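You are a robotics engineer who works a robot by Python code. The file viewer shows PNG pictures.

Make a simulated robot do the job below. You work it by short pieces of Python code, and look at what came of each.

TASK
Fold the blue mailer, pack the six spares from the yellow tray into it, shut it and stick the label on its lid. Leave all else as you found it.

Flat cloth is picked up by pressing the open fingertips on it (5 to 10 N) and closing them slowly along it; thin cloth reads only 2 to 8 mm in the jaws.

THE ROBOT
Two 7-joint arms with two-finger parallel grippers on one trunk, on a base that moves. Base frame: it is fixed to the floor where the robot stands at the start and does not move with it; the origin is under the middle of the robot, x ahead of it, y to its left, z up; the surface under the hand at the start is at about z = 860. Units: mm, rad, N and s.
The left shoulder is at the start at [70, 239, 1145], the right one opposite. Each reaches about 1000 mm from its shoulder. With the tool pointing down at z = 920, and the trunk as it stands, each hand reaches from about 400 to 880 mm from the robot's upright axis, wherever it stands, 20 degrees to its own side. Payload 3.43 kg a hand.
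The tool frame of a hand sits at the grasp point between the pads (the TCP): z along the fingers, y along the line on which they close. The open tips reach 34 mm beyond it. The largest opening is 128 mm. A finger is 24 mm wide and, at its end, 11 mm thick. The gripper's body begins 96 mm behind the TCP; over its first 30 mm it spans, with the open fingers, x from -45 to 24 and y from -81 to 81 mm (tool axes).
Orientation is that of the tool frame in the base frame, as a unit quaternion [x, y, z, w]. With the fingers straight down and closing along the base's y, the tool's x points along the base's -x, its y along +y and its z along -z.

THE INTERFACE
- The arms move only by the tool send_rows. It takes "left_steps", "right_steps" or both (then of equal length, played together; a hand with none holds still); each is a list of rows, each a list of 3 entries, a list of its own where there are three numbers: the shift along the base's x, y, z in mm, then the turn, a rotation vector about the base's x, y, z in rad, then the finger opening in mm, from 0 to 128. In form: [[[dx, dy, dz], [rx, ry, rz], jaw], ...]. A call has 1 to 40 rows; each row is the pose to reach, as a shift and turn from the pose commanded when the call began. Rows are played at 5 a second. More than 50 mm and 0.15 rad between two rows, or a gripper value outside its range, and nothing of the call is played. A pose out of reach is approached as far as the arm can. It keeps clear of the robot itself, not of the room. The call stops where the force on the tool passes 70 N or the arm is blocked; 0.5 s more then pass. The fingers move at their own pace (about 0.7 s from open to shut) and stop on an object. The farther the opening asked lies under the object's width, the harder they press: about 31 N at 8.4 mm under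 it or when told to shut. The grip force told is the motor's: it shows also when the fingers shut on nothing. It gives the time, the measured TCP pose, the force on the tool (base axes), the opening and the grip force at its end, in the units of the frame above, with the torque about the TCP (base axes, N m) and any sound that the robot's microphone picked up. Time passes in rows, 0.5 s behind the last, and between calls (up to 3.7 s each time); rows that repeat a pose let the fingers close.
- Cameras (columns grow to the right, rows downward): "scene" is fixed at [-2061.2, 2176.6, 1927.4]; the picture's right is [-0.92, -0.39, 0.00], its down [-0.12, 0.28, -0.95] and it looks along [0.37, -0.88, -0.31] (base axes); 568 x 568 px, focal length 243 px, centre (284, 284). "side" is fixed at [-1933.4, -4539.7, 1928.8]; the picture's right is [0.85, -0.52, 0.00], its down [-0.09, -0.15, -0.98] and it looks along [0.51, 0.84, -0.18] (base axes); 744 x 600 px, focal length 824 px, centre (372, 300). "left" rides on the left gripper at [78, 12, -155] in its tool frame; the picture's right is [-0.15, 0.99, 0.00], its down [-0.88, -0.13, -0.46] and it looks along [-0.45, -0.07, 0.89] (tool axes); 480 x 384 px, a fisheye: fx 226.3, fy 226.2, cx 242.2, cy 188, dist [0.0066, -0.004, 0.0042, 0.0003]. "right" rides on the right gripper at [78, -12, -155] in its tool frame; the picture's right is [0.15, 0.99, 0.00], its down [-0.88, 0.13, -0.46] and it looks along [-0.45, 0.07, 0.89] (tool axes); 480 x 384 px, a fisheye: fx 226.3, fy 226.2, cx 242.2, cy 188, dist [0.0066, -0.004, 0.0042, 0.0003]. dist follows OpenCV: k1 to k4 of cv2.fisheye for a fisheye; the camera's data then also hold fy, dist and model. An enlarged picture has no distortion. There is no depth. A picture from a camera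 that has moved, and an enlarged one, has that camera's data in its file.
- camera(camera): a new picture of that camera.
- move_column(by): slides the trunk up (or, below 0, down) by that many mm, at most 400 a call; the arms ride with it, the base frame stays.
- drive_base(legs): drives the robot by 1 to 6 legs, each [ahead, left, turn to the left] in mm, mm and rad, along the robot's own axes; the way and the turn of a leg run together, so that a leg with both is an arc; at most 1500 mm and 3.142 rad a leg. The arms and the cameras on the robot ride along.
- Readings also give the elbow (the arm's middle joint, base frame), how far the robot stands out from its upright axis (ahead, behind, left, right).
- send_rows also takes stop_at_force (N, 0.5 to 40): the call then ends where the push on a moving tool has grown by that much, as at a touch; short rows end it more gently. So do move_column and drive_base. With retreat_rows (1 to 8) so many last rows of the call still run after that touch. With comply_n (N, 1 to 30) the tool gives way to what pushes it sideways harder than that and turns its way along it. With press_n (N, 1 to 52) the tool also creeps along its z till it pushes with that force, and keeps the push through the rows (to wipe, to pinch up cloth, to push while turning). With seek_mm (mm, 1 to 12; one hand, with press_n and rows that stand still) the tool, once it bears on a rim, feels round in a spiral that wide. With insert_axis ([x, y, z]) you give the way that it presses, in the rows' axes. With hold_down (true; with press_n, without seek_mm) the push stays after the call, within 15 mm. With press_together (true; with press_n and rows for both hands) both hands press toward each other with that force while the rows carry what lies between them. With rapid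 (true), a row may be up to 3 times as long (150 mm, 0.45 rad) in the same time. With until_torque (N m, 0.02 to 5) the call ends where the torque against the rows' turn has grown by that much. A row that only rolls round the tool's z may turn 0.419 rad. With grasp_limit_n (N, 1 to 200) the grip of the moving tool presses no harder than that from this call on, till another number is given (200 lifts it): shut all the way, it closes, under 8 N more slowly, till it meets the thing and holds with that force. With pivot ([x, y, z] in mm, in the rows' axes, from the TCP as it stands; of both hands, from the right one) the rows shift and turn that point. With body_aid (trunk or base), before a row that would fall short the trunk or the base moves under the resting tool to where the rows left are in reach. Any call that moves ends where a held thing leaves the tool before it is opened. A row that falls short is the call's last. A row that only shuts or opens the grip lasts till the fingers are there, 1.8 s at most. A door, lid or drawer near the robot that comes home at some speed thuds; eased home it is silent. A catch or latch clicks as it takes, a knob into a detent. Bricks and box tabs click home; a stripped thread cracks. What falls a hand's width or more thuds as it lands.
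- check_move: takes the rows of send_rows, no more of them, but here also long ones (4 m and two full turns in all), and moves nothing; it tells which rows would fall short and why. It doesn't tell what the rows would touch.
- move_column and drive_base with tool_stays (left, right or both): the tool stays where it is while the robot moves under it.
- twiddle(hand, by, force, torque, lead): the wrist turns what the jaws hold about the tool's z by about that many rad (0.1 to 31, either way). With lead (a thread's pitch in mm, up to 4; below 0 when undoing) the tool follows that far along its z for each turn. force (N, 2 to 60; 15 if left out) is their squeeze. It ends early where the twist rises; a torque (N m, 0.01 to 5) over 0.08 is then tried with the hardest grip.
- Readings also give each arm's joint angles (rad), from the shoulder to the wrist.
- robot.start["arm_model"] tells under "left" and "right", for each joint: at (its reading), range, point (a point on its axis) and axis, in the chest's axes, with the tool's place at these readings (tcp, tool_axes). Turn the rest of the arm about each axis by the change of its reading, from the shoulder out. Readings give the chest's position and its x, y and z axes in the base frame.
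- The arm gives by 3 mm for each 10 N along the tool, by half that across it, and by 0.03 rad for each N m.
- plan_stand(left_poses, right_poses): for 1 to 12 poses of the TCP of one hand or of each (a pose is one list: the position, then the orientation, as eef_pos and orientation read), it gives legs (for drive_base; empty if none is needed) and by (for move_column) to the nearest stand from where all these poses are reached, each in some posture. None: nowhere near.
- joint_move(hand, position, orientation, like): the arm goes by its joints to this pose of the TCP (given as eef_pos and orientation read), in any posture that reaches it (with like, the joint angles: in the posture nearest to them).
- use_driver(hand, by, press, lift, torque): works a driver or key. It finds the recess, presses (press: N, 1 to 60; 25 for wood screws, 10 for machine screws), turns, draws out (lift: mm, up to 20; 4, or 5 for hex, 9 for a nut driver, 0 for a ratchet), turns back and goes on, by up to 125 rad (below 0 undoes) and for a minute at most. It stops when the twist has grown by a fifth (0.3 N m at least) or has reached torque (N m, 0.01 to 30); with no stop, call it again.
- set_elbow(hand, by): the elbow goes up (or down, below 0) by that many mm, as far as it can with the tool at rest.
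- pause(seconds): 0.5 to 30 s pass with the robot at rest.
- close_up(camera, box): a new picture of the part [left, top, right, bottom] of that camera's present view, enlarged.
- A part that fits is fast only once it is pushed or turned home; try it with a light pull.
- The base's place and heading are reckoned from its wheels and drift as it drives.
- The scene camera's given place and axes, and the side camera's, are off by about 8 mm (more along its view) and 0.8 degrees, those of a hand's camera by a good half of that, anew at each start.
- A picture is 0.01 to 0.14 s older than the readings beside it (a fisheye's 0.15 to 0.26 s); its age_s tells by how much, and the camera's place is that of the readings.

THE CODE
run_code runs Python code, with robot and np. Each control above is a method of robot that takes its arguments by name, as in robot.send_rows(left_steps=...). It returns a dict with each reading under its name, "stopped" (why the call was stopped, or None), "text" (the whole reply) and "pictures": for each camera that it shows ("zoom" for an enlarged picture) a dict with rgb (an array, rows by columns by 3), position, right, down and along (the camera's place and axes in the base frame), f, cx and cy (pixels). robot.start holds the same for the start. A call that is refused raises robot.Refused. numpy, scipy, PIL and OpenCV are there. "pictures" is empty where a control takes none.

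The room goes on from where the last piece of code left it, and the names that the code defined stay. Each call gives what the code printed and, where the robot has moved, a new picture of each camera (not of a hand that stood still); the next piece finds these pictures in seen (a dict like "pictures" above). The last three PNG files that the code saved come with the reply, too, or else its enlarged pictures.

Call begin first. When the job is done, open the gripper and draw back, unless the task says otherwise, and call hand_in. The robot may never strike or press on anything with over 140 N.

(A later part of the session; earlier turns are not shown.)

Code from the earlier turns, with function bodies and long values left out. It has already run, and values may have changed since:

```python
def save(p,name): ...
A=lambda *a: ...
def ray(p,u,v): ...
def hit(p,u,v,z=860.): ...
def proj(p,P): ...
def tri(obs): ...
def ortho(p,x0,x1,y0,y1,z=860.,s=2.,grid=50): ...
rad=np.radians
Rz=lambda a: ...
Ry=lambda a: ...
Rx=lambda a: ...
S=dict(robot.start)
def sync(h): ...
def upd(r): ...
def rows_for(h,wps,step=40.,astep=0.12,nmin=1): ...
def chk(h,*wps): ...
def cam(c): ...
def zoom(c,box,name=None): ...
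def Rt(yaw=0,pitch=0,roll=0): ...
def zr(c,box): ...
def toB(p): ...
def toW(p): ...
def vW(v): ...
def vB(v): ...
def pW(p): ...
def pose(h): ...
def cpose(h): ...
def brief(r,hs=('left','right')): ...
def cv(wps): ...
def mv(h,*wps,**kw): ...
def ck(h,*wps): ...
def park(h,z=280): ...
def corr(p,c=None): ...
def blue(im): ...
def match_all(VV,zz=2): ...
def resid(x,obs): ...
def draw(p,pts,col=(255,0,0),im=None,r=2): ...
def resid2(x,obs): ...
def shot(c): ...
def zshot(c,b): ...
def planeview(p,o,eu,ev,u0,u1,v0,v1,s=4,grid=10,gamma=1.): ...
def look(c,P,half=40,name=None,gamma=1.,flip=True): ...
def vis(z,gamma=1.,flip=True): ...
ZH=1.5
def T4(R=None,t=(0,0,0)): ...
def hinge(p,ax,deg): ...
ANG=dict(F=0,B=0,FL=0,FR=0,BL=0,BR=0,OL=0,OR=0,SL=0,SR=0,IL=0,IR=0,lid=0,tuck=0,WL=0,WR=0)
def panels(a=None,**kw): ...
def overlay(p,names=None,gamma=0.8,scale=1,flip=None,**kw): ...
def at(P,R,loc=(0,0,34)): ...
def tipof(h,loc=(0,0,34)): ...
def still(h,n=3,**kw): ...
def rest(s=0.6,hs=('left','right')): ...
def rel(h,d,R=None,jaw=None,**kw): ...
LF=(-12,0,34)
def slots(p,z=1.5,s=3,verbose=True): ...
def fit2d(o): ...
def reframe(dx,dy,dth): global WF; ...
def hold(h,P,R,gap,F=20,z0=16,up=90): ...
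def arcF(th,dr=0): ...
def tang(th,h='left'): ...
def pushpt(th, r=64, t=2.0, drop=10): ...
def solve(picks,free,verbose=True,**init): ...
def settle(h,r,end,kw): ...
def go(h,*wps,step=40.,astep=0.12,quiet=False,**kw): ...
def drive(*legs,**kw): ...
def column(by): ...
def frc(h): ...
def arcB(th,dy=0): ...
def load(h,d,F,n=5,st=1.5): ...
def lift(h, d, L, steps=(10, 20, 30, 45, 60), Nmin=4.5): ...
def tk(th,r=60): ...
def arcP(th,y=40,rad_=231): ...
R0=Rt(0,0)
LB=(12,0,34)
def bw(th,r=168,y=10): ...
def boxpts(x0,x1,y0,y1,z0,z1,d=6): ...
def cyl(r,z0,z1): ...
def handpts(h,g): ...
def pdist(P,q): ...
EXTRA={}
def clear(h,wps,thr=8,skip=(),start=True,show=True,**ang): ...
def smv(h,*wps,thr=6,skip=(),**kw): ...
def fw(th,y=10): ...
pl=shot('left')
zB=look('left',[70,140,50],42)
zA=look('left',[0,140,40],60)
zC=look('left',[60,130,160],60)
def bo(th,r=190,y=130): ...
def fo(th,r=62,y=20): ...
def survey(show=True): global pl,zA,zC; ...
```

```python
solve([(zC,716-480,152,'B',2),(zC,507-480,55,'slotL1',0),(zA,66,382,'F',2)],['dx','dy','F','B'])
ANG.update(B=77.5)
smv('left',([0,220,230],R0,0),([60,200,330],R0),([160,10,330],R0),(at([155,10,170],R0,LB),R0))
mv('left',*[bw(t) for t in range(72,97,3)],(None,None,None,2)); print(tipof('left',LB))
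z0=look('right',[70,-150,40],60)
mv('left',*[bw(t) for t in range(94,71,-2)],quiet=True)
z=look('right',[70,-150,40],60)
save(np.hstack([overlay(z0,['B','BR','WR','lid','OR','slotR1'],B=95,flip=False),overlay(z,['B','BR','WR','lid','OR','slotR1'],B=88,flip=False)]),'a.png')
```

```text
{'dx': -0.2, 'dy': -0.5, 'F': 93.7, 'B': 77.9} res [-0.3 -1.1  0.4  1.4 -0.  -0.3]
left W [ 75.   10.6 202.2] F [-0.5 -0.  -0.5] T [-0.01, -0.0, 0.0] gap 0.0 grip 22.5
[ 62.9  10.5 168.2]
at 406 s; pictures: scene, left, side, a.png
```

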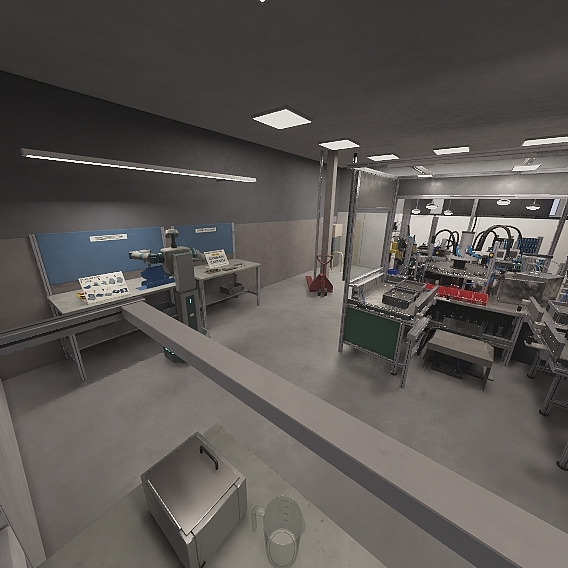

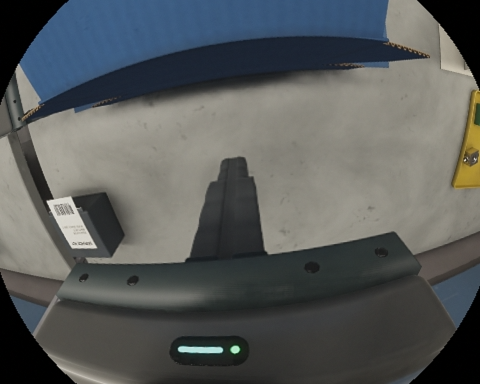

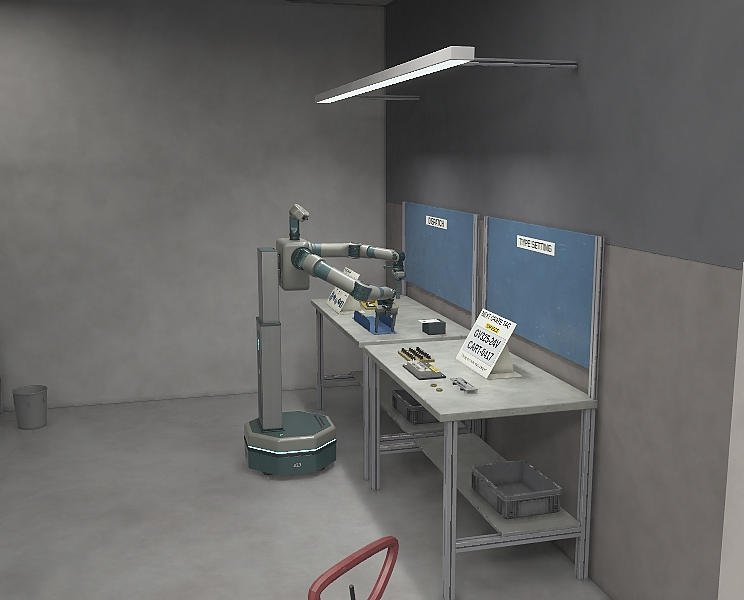

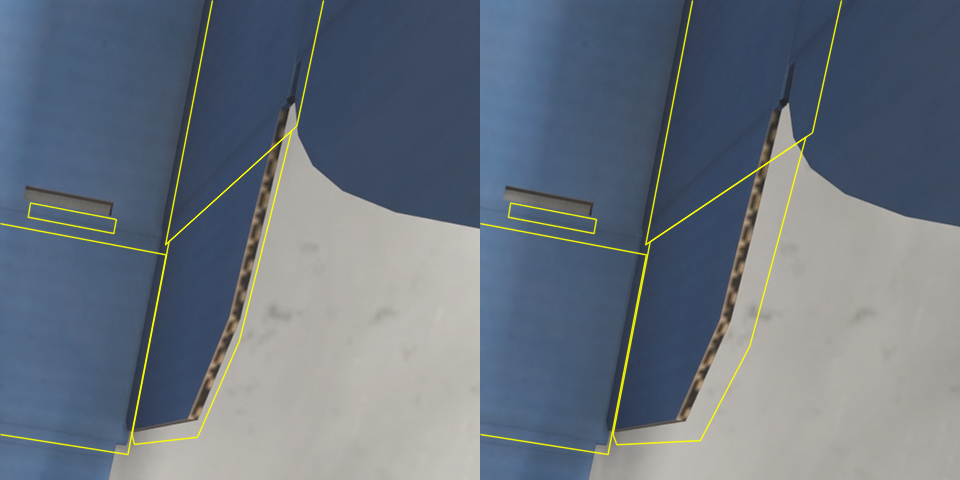

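```python
ANG.update(B=93.5,lid=1,F=93.5)
smv('left',([180,20,330],R0),([60,200,340],Rt(0,0),128))
c1=zshot('left',[300,20,480,200]); d1=look('left',[330,-380,50],40)
smv('left',([-120,260,300],Rt(20,20)))
c2=zshot('left',[240,60,440,260])
d2=look('right',[330,-380,50],45)
save(np.hstack([c1['rgb'],c2['rgb']]),'a.png'); save(np.hstack([d1['rgb'],d2['rgb']]),'b.png')
```

```text
left W [-103.5  255.6  305. ] F [-0.6 -0.3  0.1] T [-0.03, 0.01, 0.01] gap 127.8 grip 0.0
  >> left hand out of reach, approached as far as the arm can: row 5 (row 5: joint 4 at its end (1 is at the shoulder); short by 17.0 mm and 0.035 rad)
at 411 s; pictures: scene, left, side, a.png, b.png
```

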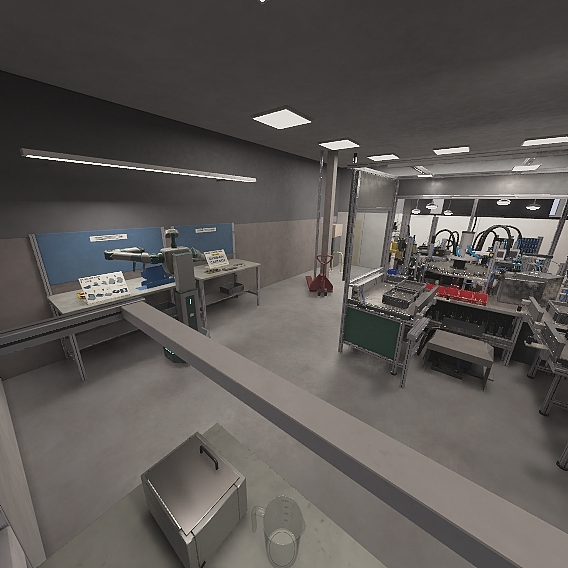

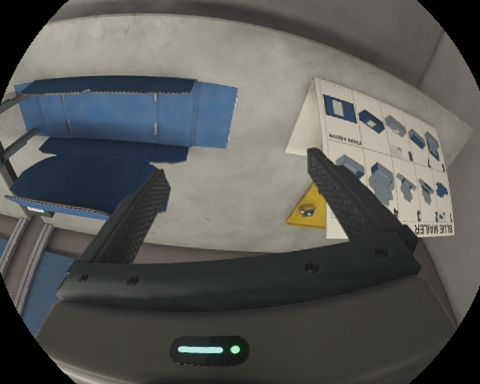

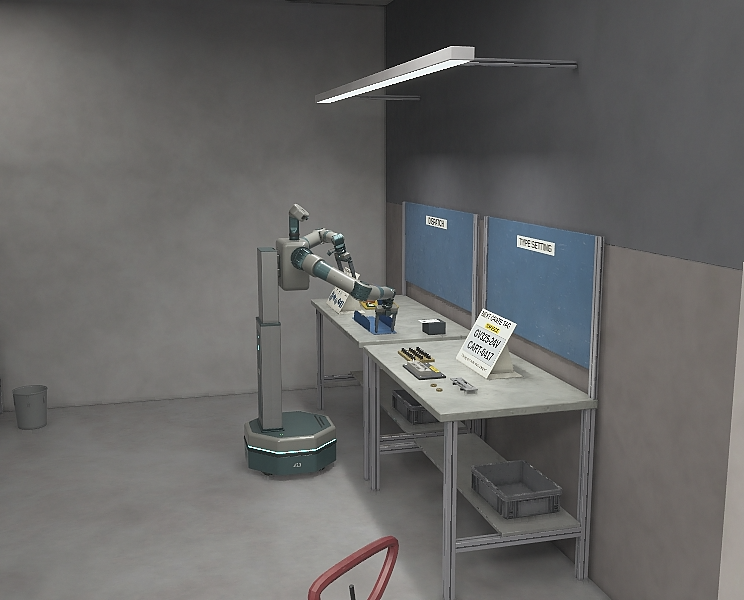

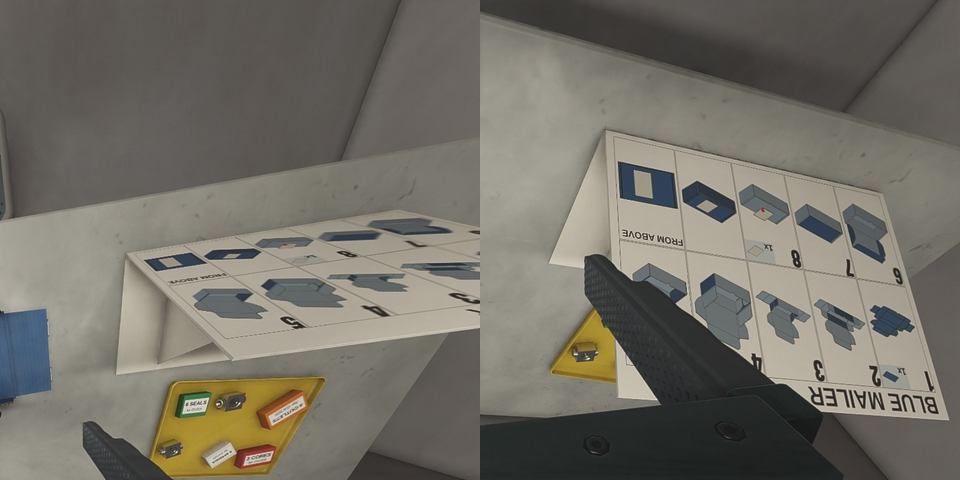

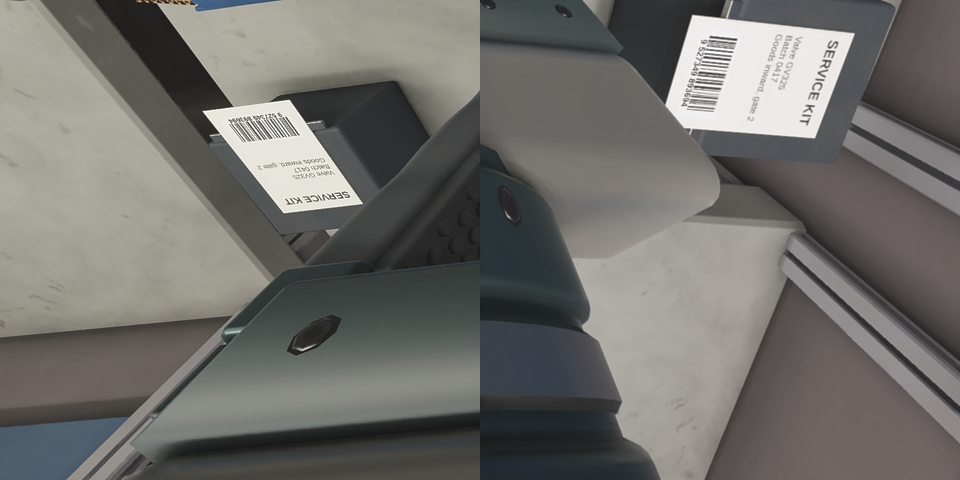

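```python
top,e=tri([(c1,231,360),(c2,617-480,397)]); print('card top',top,e)
b0=hit(c1,126,253,0); b1=hit(c1,117,374,0); b2=hit(c2,879-480,193,0); print(b0,b1,b2,hit(c2,606-480,130,0))
for a,b in (((290,100),(691,15)),((361,204),(856,30)),((283,213),(816,138))): print('label',tri([(d1,*a),(d2,b[0]-480,b[1])]))
CARDB=[toB(q) for q in (b0,top,top+(b2-b0),b2)]
print('table right edge',hit(d1,180,120,0),hit(d1,120,30,0))
```

```text
card top [ 19.8 413.3 265.3] [0.34217759669703307, 0.34217759669700204]
[-133.4  419.2    0. ] [ 60.1 417.6   0. ] [-121.2  842.3    0. ] [-129.   420.8    0. ]
label (array([ 199.1, -281.9,   77.9]), [0.829124021891021, 0.8291240218909549])
label (array([ 308.5, -278.2,   82. ]), [0.257232583545209, 0.2572325835452634])
label (array([ 309.9, -354.9,   81.1]), [1.3343086565913895, 1.334308656591325])
table right edge [ 246.1 -493.4    0. ] [ 147.1 -481.     0. ]
at 411 s; pictures: none, as the robot has not moved
```

```python
smv('left',([-80,150,260],Rt(0,0),128))
sync('right'); rel('right',[0,-80,0],step=6,press_n=12)
rel('right',[0,-20,120],quiet=True); still('right',1,quiet=True)
reframe(0,-80,0)
p,R=cpose('right'); mv('right',([-40,-200,230],Rt(-90,0)),quiet=True)
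drive([0,-70,0])
mv('left',([-70,20,220],Rt(0,0),128),quiet=True)
pl=shot('left'); o=slots(pl); print(o,fit2d(o)); save(overlay(pl,scale=2),'a.png')
def card(): EXTRA['card']=np.array([toW(q) for q in CARDB])
card()
```

```text
right W [  -1.3 -313.5   38.3] F [-0.4  9.5 23.2] T [0.36, 0.32, -0.03] gap 89.7 grip 0.0
frame [ 700.  -214.2  860. ] -15.0
chest [-552.2    3.6  468.5] [164.3, -66.9, -0.275] None
[[ 41.5 115.5  44.  132.7]] (2.495479204339958, 17.205545509342983, 0.0)
at 423 s; pictures: scene, right, left, side, a.png
```

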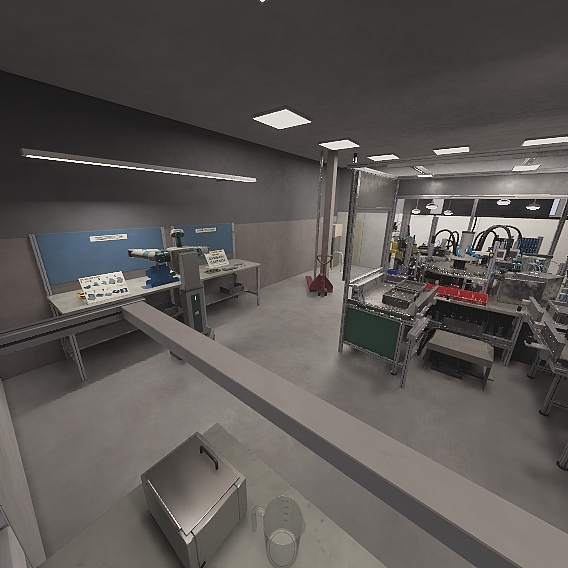

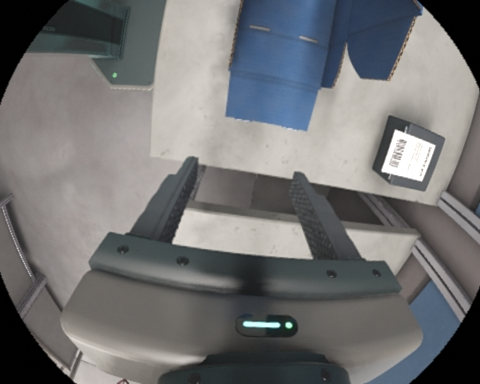

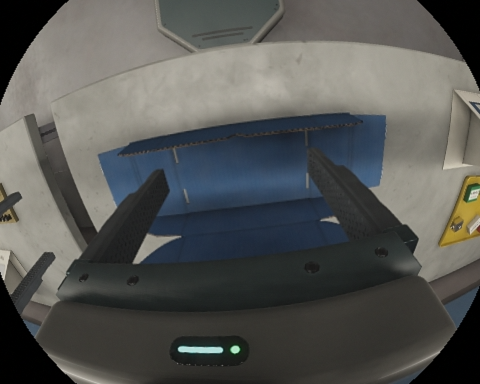

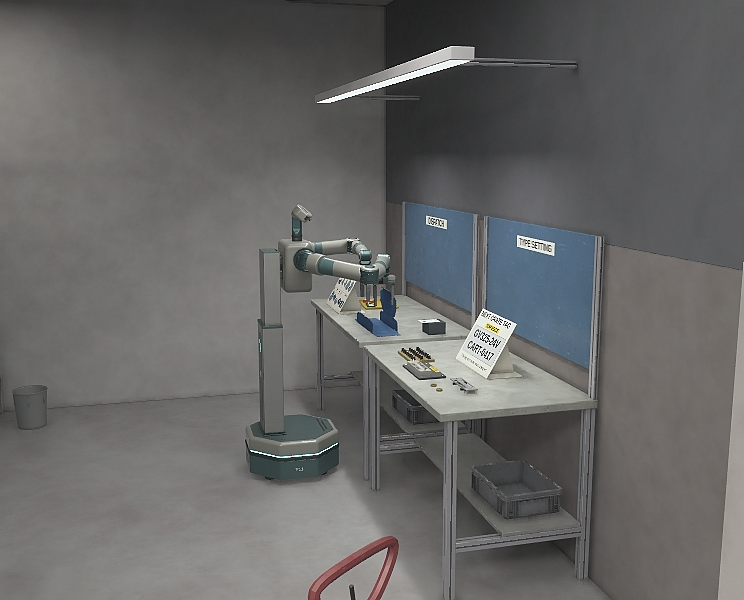

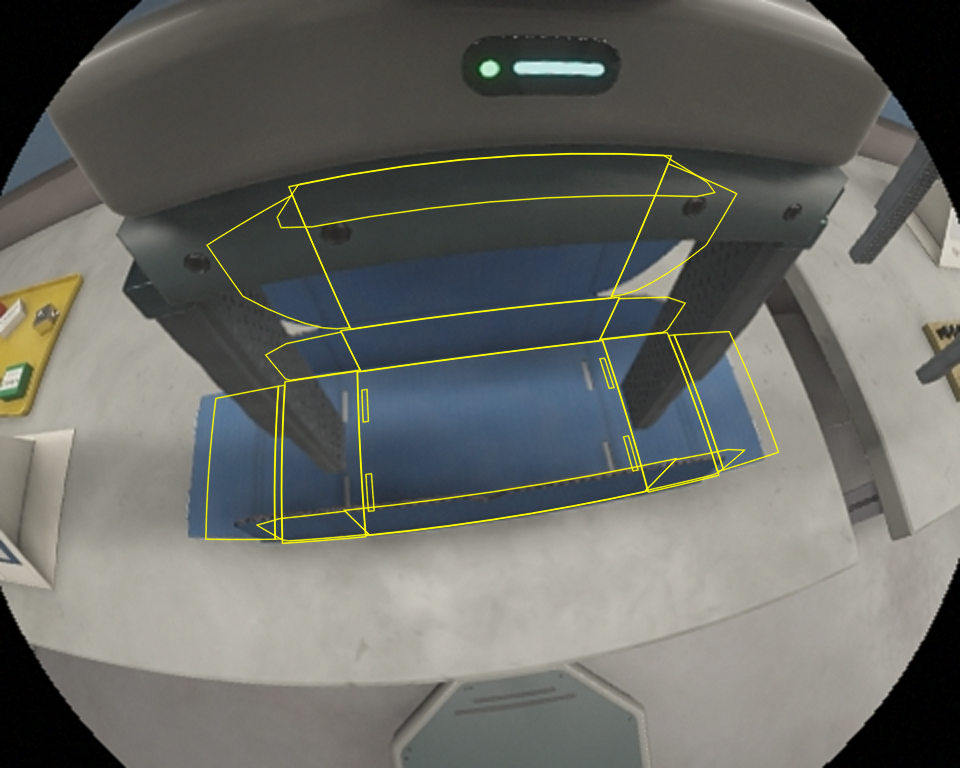

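```python
reframe(2,17,0); card()
smv('left',([-20,220,200],Rt(-90,10),128))
smv('right',([-10,-200,200],Rt(-90,-15),90))
pl=shot('left'); o=slots(pl); pr=shot('right'); o2=slots(pr); print(o,o2)
oo=np.vstack([o[o[:,1]>0],o2[o2[:,1]<0]]); f=fit2d(oo); print(f); reframe(*f); card()
hold('right',[0,-228],Rt(-90,-20),90,F=22,up=140)
def touchpose(h,R,g,panel,ref,n,parts=('f+','f-'),loc=(0,0,34),smax=45,**ang):
    poly=panels(**ang)[panel]; H=handpts(h,g); X=R.apply(np.vstack([H[k] for k in parts]))
    for s_ in np.arange(smax,-10,-0.5):
        t=at(A(ref)+A(n)*s_,R,loc)
        if pdist(X+t,poly).min()<=0.2: return t
    raise Exception('no touch')
def earpose(h,name,phi,R,r=56,z=26,**ang):
    sx=-1 if name[0]=='F' else 1; sy=1 if name[1]=='L' else -1; a=rad(phi)
    d=A(-sx*np.sin(a),sy*np.cos(a),0); n=A(sx*np.cos(a),sy*np.sin(a),0)
    ang[name]=phi
    return (touchpose(h,R,0,name,A(sx*78.5,sy*118.5,z)+d*r,n,**ang),R)
RF=Rx(-30)*Ry(-10)*Rt(0,0); RB=Rx(-45)*Rt(0,0)
print(RF.apply([0,0,1])*100)
for nm,R in (('FL',RF),('BL',RB)):
    for phi in (0,20,45,70,90,110,130):
        w=earpose('left',nm,phi,R,F=90,B=90)
        a=dict(F=90,B=90,lid=1); a[nm]=phi
        if nm=='BL': a['FL']=90
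        print(nm,phi,w[0]+R.apply([0,0,34]),end=' '); clear('left',[w+(0,)],thr=12,start=False,skip=(nm,),**a)
```

```text
frame [ 706.3 -198.3  860. ] -15.0
[[-41.5 115.5 -41.8 119.2]
 [ 41.5 115.5  42.4 118.5]] [[ -41.5 -115.5  -45.1 -110.2]
 [  41.5 -115.5   39.2 -110.7]
 [  41.5  115.5   40.6  119.2]]
(-1.3063215609113001, 4.2039974997043466, -0.7684645362743687)
frame [ 706.1 -193.9  860. ] -15.77
right W [   1.3 -239.8   45.9] F [ 1.1 -0.8 -0.7] T [0.02, -0.03, 0.02] gap 89.7 grip 0.0
right W [   1.1 -242.8   37.8] F [ 1.2 -0.4  0.2] T [0.0, 0.03, -0.01] gap 89.7 grip 0.0
STOPPED stopped in row 7 (right hand): the force on the tool changed by as much as was asked; the commanded pose now lies on the row's line, as far along as the tool got
right W [   1.4 -242.4   37.3] F [-3.8 -7.1 20.6] T [-0.26, 0.2, 0.07] gap 89.8 grip 0.0
[ 17.4 -49.2 -85.3]
FL 0 [-92.  174.5  26. ] clear left {}
FL 20 [-73.9 176.4  26. ] clear left {}
FL 45 [-50.2 169.4  26. ] clear left {}
FL 70 [-30.5 150.3  26. ] clear left {}
FL 90 [-22.5 130.5  26. ] clear left {}
FL 110 [-20.6 113.9  26. ] clear left {}
FL 130 [-24.7  95.5  26. ] clear left {}
BL 0 [ 92.  174.5  26. ] clear left {}
BL 20 [ 73.9 176.4  26. ] clear left {}
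BL 45 [ 49.9 169.1  26. ] clear left {}
BL 70 [ 30.3 149.9  26. ] clear left {}
BL 90 [ 22.5 127.5  26. ] clear left {}
BL 110 [ 21.4 111.6  26. ] clear left {'f+/FL': (10.9, 0), 'f-/FL': (10.9, 0), 'body/WL': (9.2, 0)}
BL 130 [26. 94. 26.] clear left {'body/WL': (4.4, 0)}
at 434 s; pictures: scene, right, left, side
```

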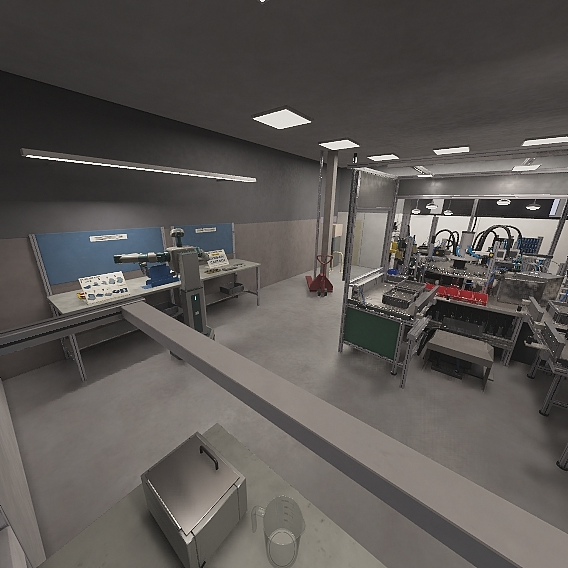

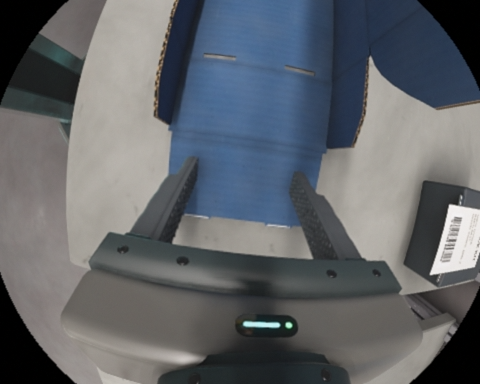

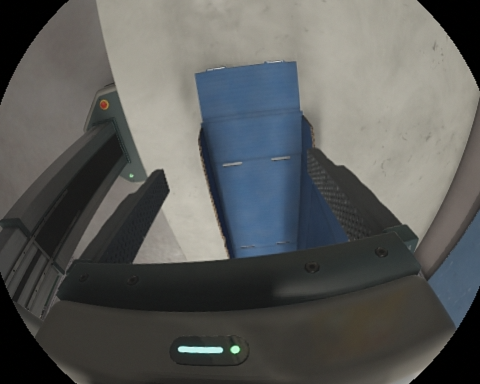

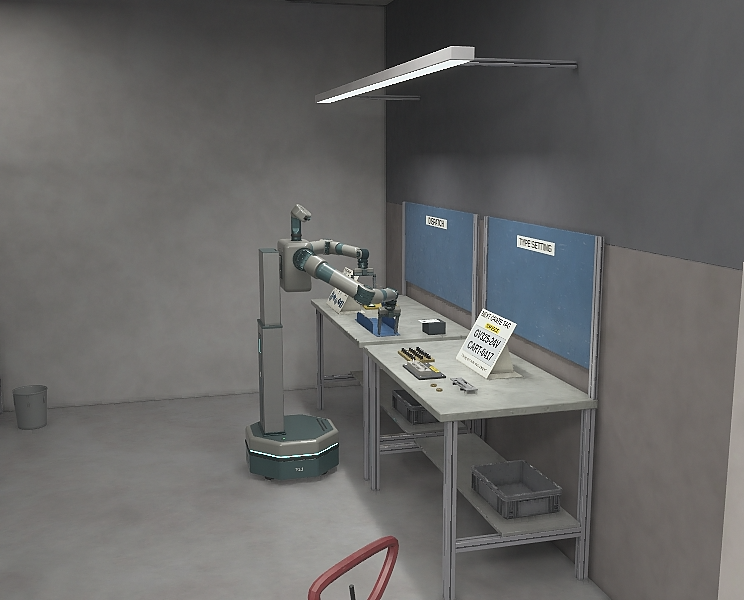

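```python
smv('left',([0,260,200],Rt(-90,20),128))
ANG.update(F=90,B=85,lid=0)
pl=shot('left'); zA=look('left',[0,140,40],62); zC=look('left',[85,140,130],50); zR=look('right',[0,-140,40],115)
save(np.hstack([overlay(z_,flip=False) for z_ in (zA,zC,zR)]),'a.png')
```

```text
at 436 s; pictures: scene, left, side, a.png
```

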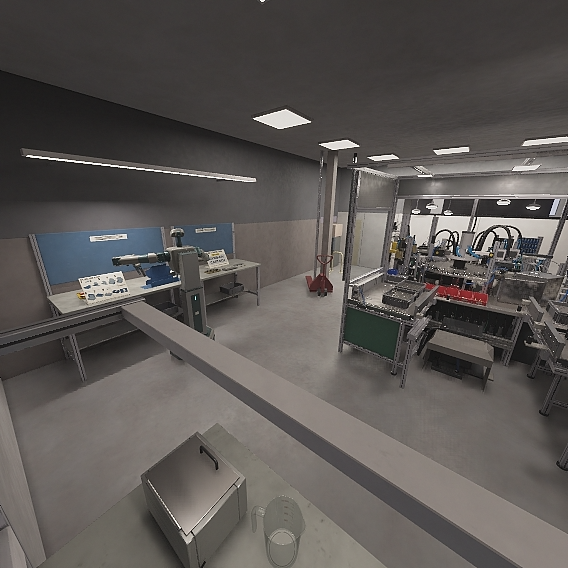

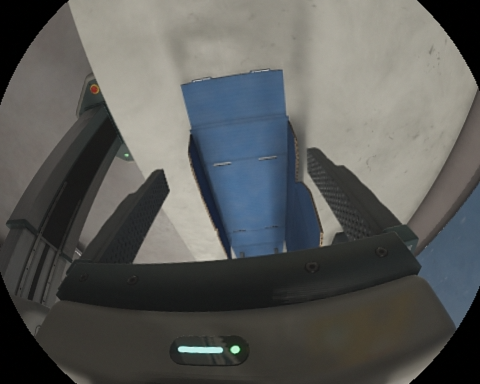

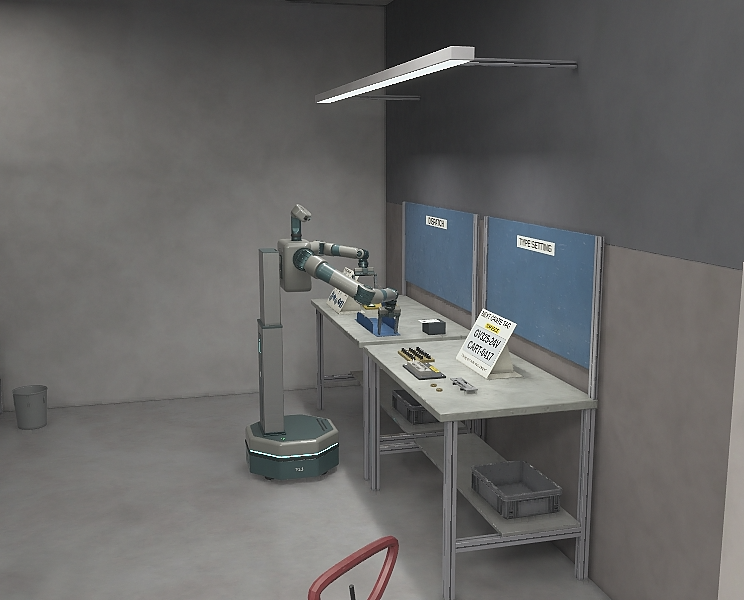

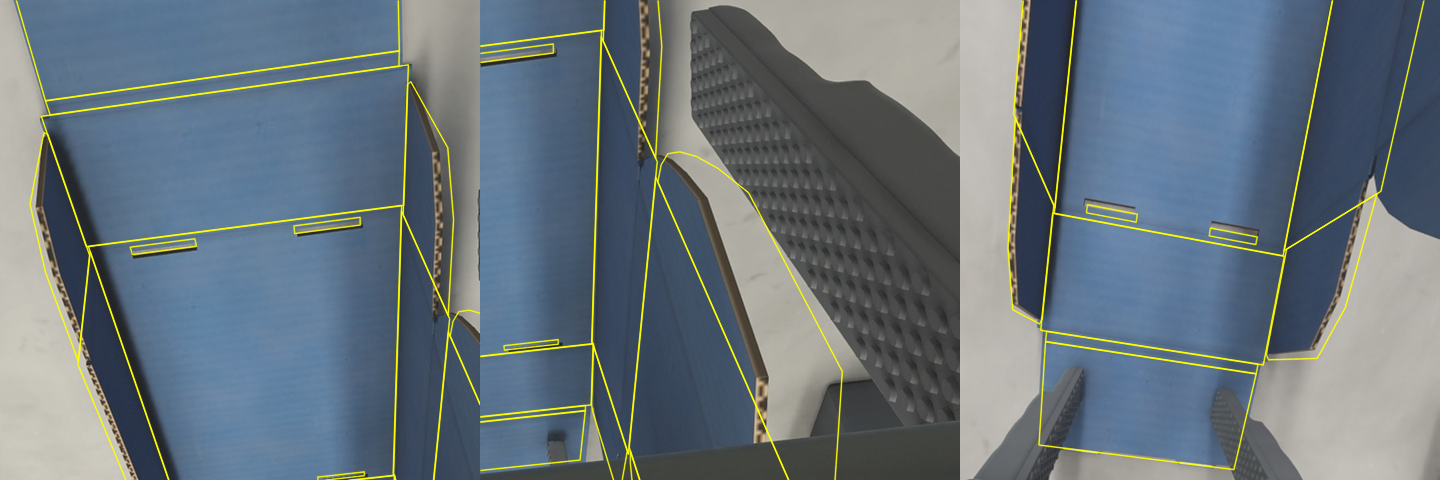

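```python
ANG.update(F=93,B=90,lid=2)
smv('left',([-40,200,230],R0,0),(at([40,135,190],R0,LF),R0))
mv('left',*[bo(t) for t in range(98,83,-2)],(None,None,None,1),bo(88),bo(96),bo(104),quiet=True)
ANG.update(B=85,lid=1)
smv('left',([-50,150,225],R0),([-60,100,150],R0),(at([-60,60,64],R0,LB),R0))
mv('left',*[fo(t,y=60) for t in range(100,84,-2)],(None,None,None,1),fo(92,y=60),fo(104,y=60),quiet=True)
ANG.update(F=87)
def earfold(h,nm,R,phimax=130,r=56,z=26):
    W=[earpose(h,nm,p,R,r,z) for p in list(range(0,phimax,8))+[phimax]]
    sx=-1 if nm[0]=='F' else 1; sy=1 if nm[1]=='L' else -1
    return W,(W[0][0]+A(sx*10,0,0),R)
W,pre=earfold('left','FL',RF)
smv('left',([-60,100,160],R0),(pre[0]+A(-10,40,90),RF),pre,thr=5)
mv('left',*W,(None,None,None,2))
z0=look('left',[-50,110,40],70)
mv('left',*W[::-1][1:9],quiet=True)
p,R=cpose('left'); mv('left',(p+A(0,50,60),None),quiet=True)
z=look('left',[-50,110,40],70)
save(np.hstack([overlay(z0,FL=130),overlay(z,FL=90)]),'a.png')
```

```text
left W [-30.2 110.5  56.4] F [0.9 0.6 0.7] T [-0.01, -0.04, 0.02] gap 0.2 grip 22.7
at 458 s; pictures: scene, left, side, a.png
```

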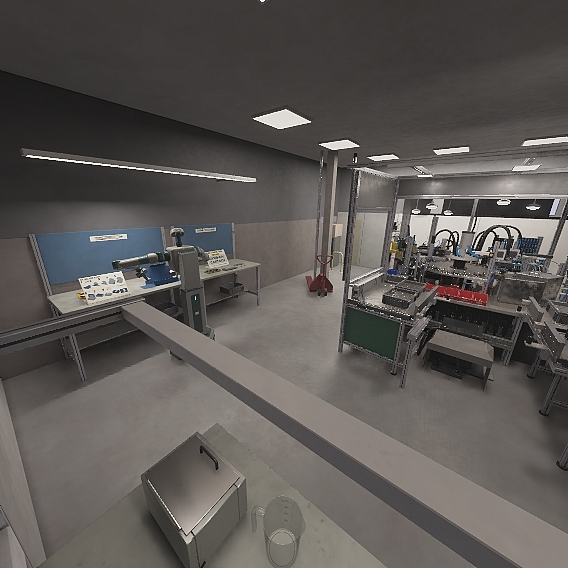

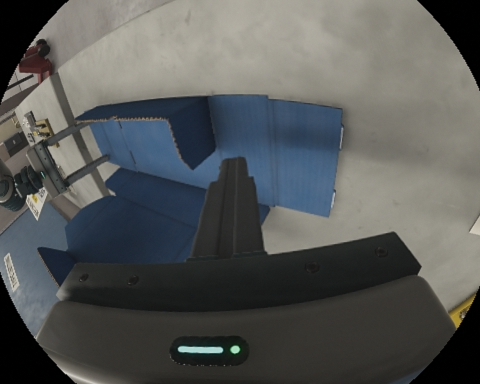

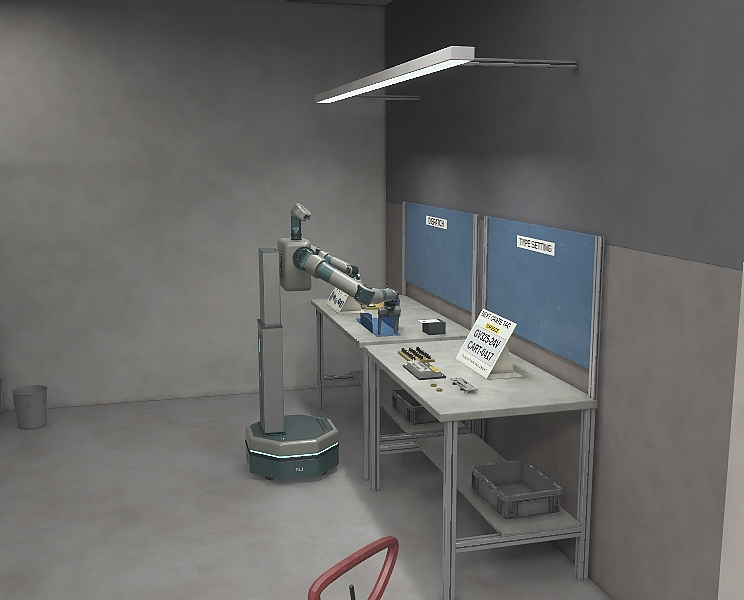

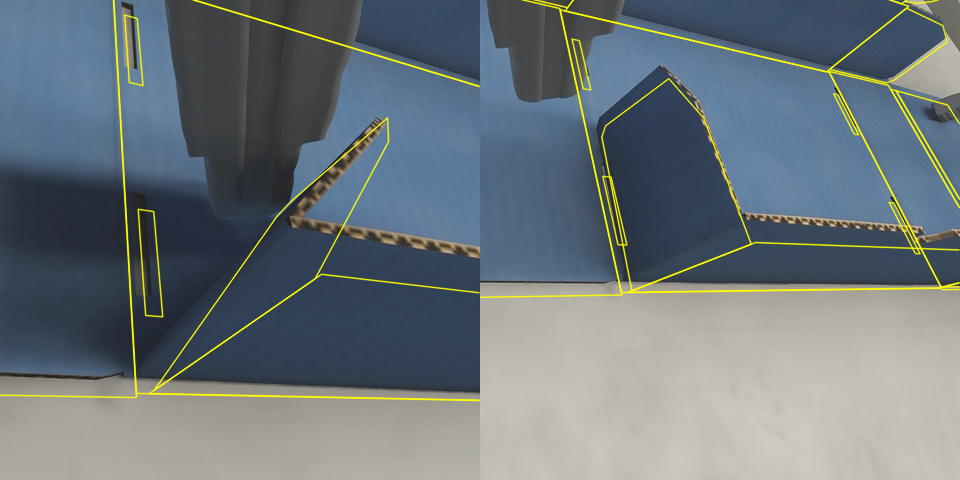

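```python
ANG.update(F=91,FL=90,B=85)
W,pre=earfold('left','BL',RB)
ANG.update(B=88)
smv('left',(at([20,250,80],RB),RB),(at([104,250,80],RB),RB),(pre[0]+A(2,0,0),RB),thr=5); print(toW(S['left_elbow']))
mv('left',*W,(None,None,None,2)); print(toW(S['left_elbow']))
z0=look('left',[40,110,40],70)
mv('left',*W[::-1][1:9],quiet=True)
ANG.update(BL=90)
p,R=cpose('left'); smv('left',(p+A(-20,50,50),None),([-20,230,190],Rt(-90,10),128))
z=look('left',[0,120,50],65)
save(np.hstack([overlay(z0,BL=130),overlay(z,flip=False)]),'a.png')
```

```text
Traceback (most recent call last):
  File "code58", line 5, in <module>
    smv('left',(at([20,250,80],RB),RB),(at([104,250,80],RB),RB),(pre[0]+A(2,0,0),RB),thr=5); print(toW(S['left_elbow']))
    ~~~^^^^^^^^^^^^^^^^^^^^^^^^^^^^^^^^^^^^^^^^^^^^^^^^^^^^^^^^^^^^^^^^^^^^^^^^^^^^^^^^^^^^
  File "code45", line 47, in smv
    if res: raise Exception('too close '+str(res))
            ^^^^^^^^^^^^^^^^^^^^^^^^^^^^^^^^^^^^^^
Exception: too close {('wrist', 'card'): (-1.1, 1)}
at 458 s; pictures: none, as the robot has not moved
```

```python
WP=[(at([20,213,45],RB),RB),(at([104,213,45],RB),RB),(pre[0]+A(2,0,0),RB)]
clear('left',WP,thr=45,skip=('base','OL','SL','IL'))
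smv('left',WP[0],thr=5); print(toW(S['left_elbow']))
def forearm(h):
    t,R=pose(h); w=t+R.apply([0,0,-238]); e=toW(S[h+'_elbow']); X=np.linspace(w,e,20); return round(float(pdist(X,EXTRA['card']).min())-45)
print('forearm gap',forearm('left'))
```

```text
clear left {'wrist/card': (6.2, 0), 'f+/table': (18.2, 2), 'f+/BL': (13.7, 2), 'f-/BL': (9.7, 1), 'f-/table': (26.0, 2), 'body/WL': (27.5, 2)}
[-257.8  558.9  364.4]
forearm gap 4
at 459 s; pictures: scene, left, side
```

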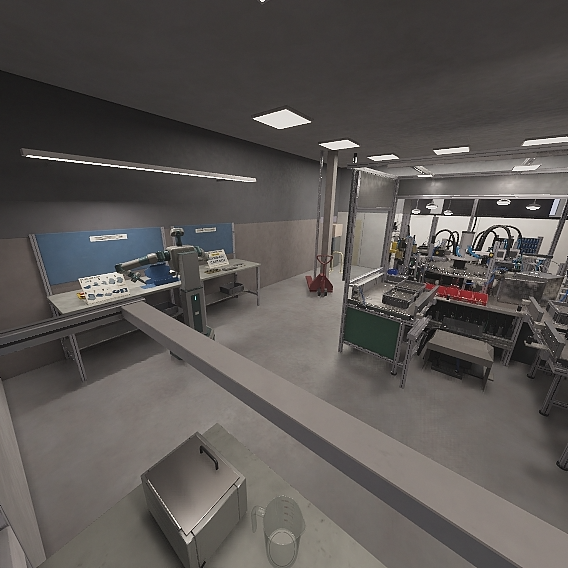

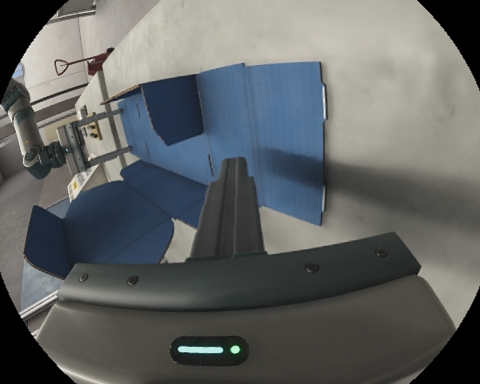

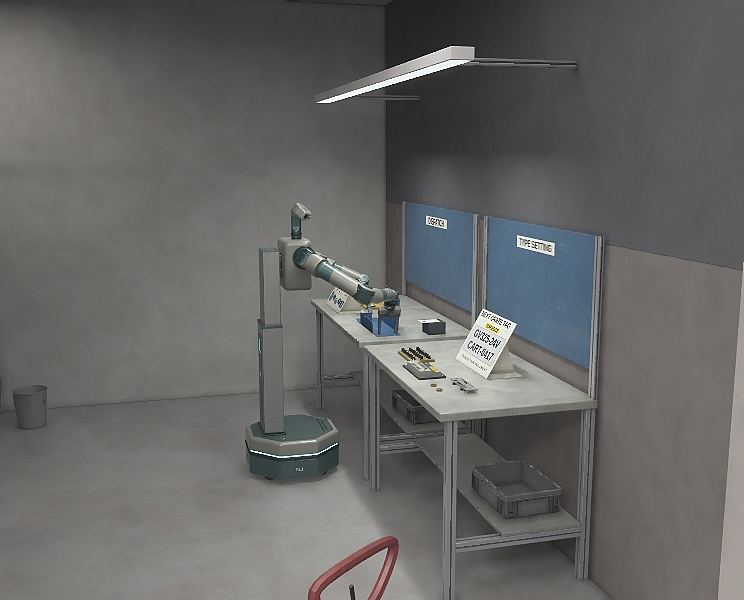

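```python
R33=Rx(-33)*Rt(0,0); R38=Rx(-38)*Rt(0,0)
smv('left',(at([20,213,45],R33),R33),thr=5)
r=upd(robot.set_elbow(hand='left',by=80)); print(r['stopped'],toW(S['left_elbow']),forearm('left'),S['left_joint angles'])
smv('left',(at([60,213,45],R33),R33),thr=5); print(toW(S['left_elbow']),forearm('left'))
smv('left',(at([104,213,45],R33),R33),thr=5); print(toW(S['left_elbow']),forearm('left'))
def RBf(p,s_=1): return Rx(-s_*(38+7*min(1,max(0,(p-40)/50))))*Rt(0,0)
W=[earpose('left','BL',p,RBf(p)) for p in list(range(0,130,8))+[130]]
for w,p in zip(W[::2],range(0,130,16)): clear('left',[w],thr=10,start=False,skip=('BL',))
```

```text
None [-215.2  546.5  433.1] 47 [1.473, 0.965, -1.988, 1.689, 2.049, -0.756, 0.4]
[-197.2  525.8  425. ] 38
[-168.   498.4  418.8] 42
clear left {'body/WL': (9.5, 0)}
clear left {}
clear left {}
clear left {}
clear left {}
clear left {}
clear left {}
clear left {}
clear left {}
at 464 s; pictures: scene, left, side
```

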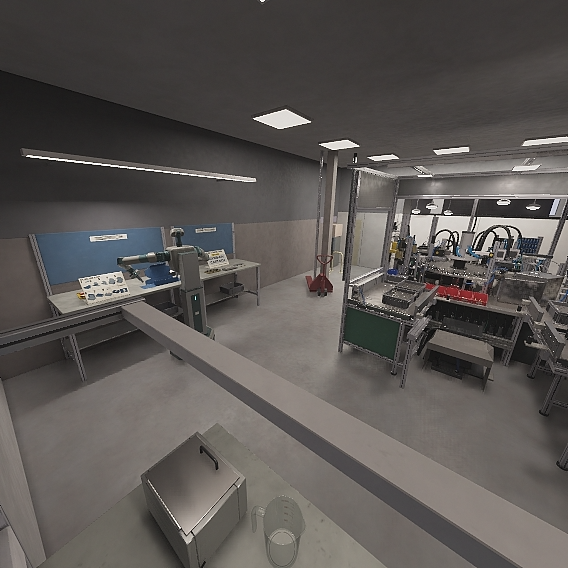

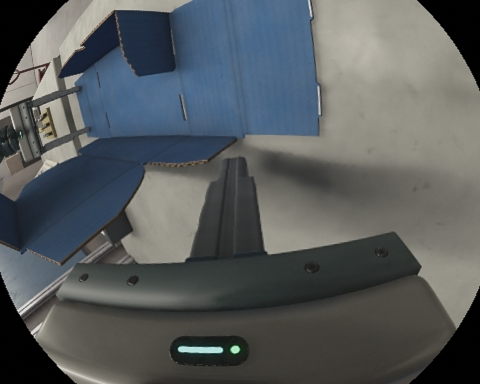

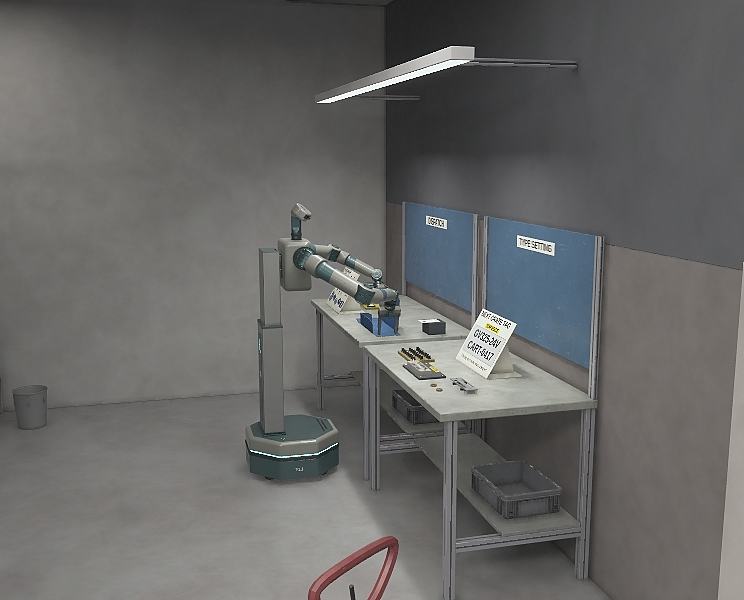

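```python
smv('left',(W[0][0]+A(12,0,0),W[0][1]),thr=5); print(forearm('left'))
mv('left',*W[:6],quiet=True); print(forearm('left'))
mv('left',*W[6:],(None,None,None,2)); print(forearm('left'))
z0=look('left',[40,110,40],70)
mv('left',*W[::-1][1:9],quiet=True); print(forearm('left'))
ANG.update(BL=90)
p,R=cpose('left'); smv('left',(p+A(-30,20,20),Rx(-30)*Rt(0,0)),([-30,190,150],Rt(-30,0)),([-20,220,190],Rt(-90,10),128))
z=look('left',[0,120,50],65)
save(np.hstack([overlay(z0,BL=130),overlay(z,flip=False)]),'a.png')
```

```text
37
41
left W [ 27.5 119.1  48.7] F [-1.4  1.7 -1. ] T [0.03, 0.03, 0.0] gap 0.2 grip 22.7
73
50
at 476 s; pictures: scene, left, side, a.png
```

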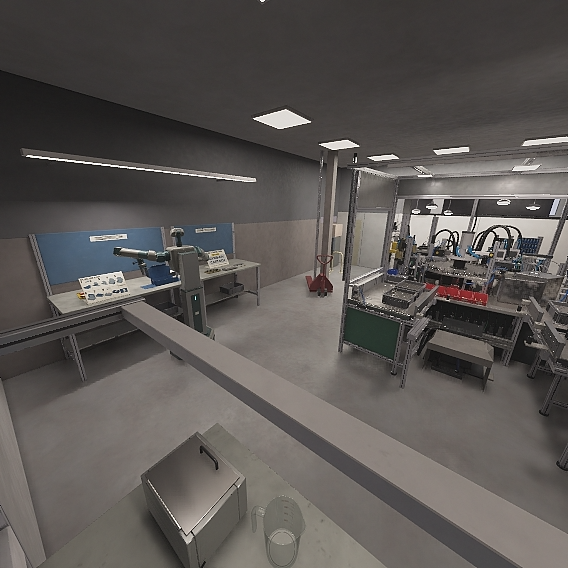

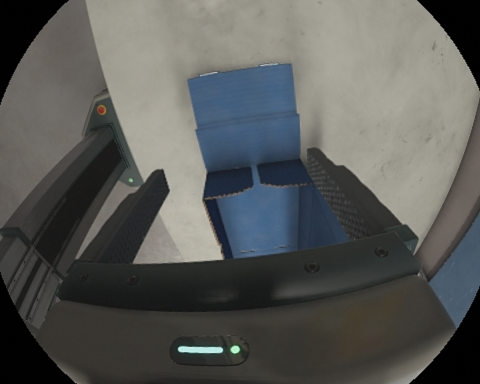

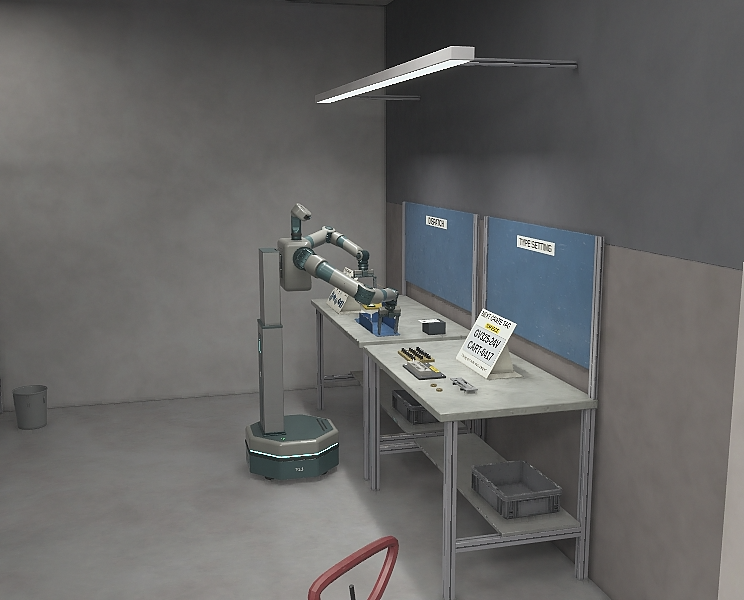

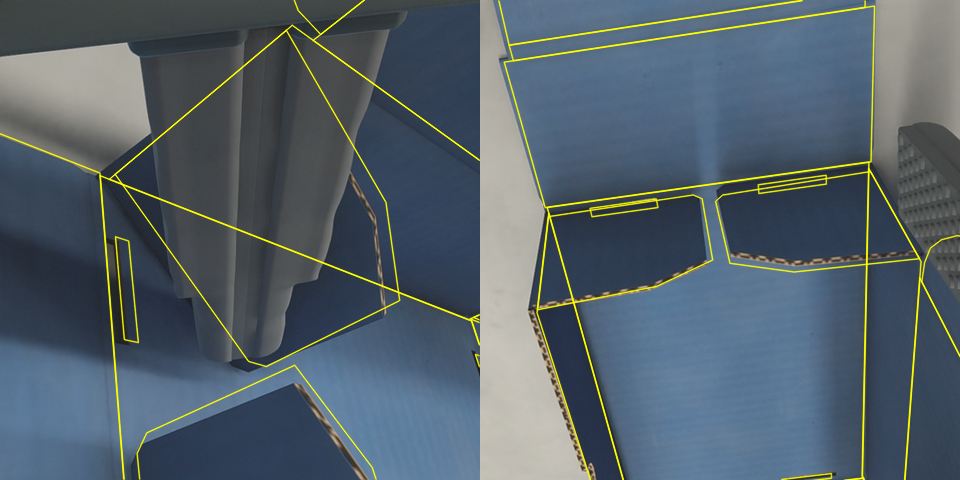

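```python
ANG.update(F=90.5,B=88,lid=1.5,FL=89,BL=89)
Rh=Rt(-90,-30)
rel('right',[-10,-10,40],quiet=True); still('right',1,quiet=True)
smv('right',(at([-15,-200,50],Rh),Rh,70),(at([-15,-70,50],Rh),Rh),thr=5)
pr=shot('right'); o2=slots(pr); print(o2)
hold('right',[-15,-70],Rh,70,F=30,up=40,z0=20)
Rl=Rx(-2.2)*Rt(0,0); LP=(0,40,34)
smv('left',([-20,240,170],Rl,80),(at([-5,290,60],Rl,LP),Rl),(at([-5,289,10],Rl,LP),Rl),thr=5)
z=look('left',[0,250,0],70); save(overlay(z),'a.png')
def edgeup(h,d,F,R,LP,P):
    mv(h,(at([P[0],P[1],-5],R,LP),R),step=1.5,stop_at_force=2); print('down',tipof(h,LP))
    rel(h,[0,0,-0.5],quiet=True)
    rel(h,A(d)*20,step=1.5,stop_at_force=6); print('edge',tipof(h,LP))
    load(h,d,F)
edgeup('left',[0,-1,0],8,Rl,LP,[-5,289])
```

```text
[[-41.5 115.5 -45.9 120. ]
 [ 41.5 115.5  39.3 121. ]]
right W [-15.7 -87.5  47.1] F [0.9 0.4 0.5] T [-0.02, 0.0, 0.01] gap 69.8 grip 0.1
right W [-16.2 -88.6  38.7] F [-0.8 -0.4  0.9] T [-0.0, 0.01, 0.03] gap 69.9 grip 0.1
STOPPED stopped in row 8 (right hand): the force on the tool changed by as much as was asked; the commanded pose now lies on the row's line, as far along as the tool got
right W [-14.7 -84.   37.7] F [ -3.5 -10.3  29.2] T [-0.21, 0.19, 0.19] gap 69.9 grip 0.6
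left W [ -7.5 252.6  37.3] F [-0.3 -0.2  0.2] T [0.02, 0.03, -0.01] gap 80.3 grip 0.1
STOPPED stopped in row 9 (left hand): the force on the tool changed by as much as was asked; the commanded pose now lies on the row's line, as far along as the tool got
down [ -7.5 291.1   1.6]
left W [ -9.2 242.7  37.7] F [-0.5  1.8  1.9] T [0.05, -0.05, -0.01] gap 80.5 grip 1.3
STOPPED stopped in row 10 (left hand): the force on the tool changed by as much as was asked; the commanded pose now lies on the row's line, as far along as the tool got
edge [ -9.2 281.6   2.5]
left W [ -8.3 242.   36.1] F [-1.5  9.8  2.3] T [0.23, -0.02, 0.02] gap 81.3 grip 3.5
at 498 s; pictures: scene, right, left, side, a.png
```

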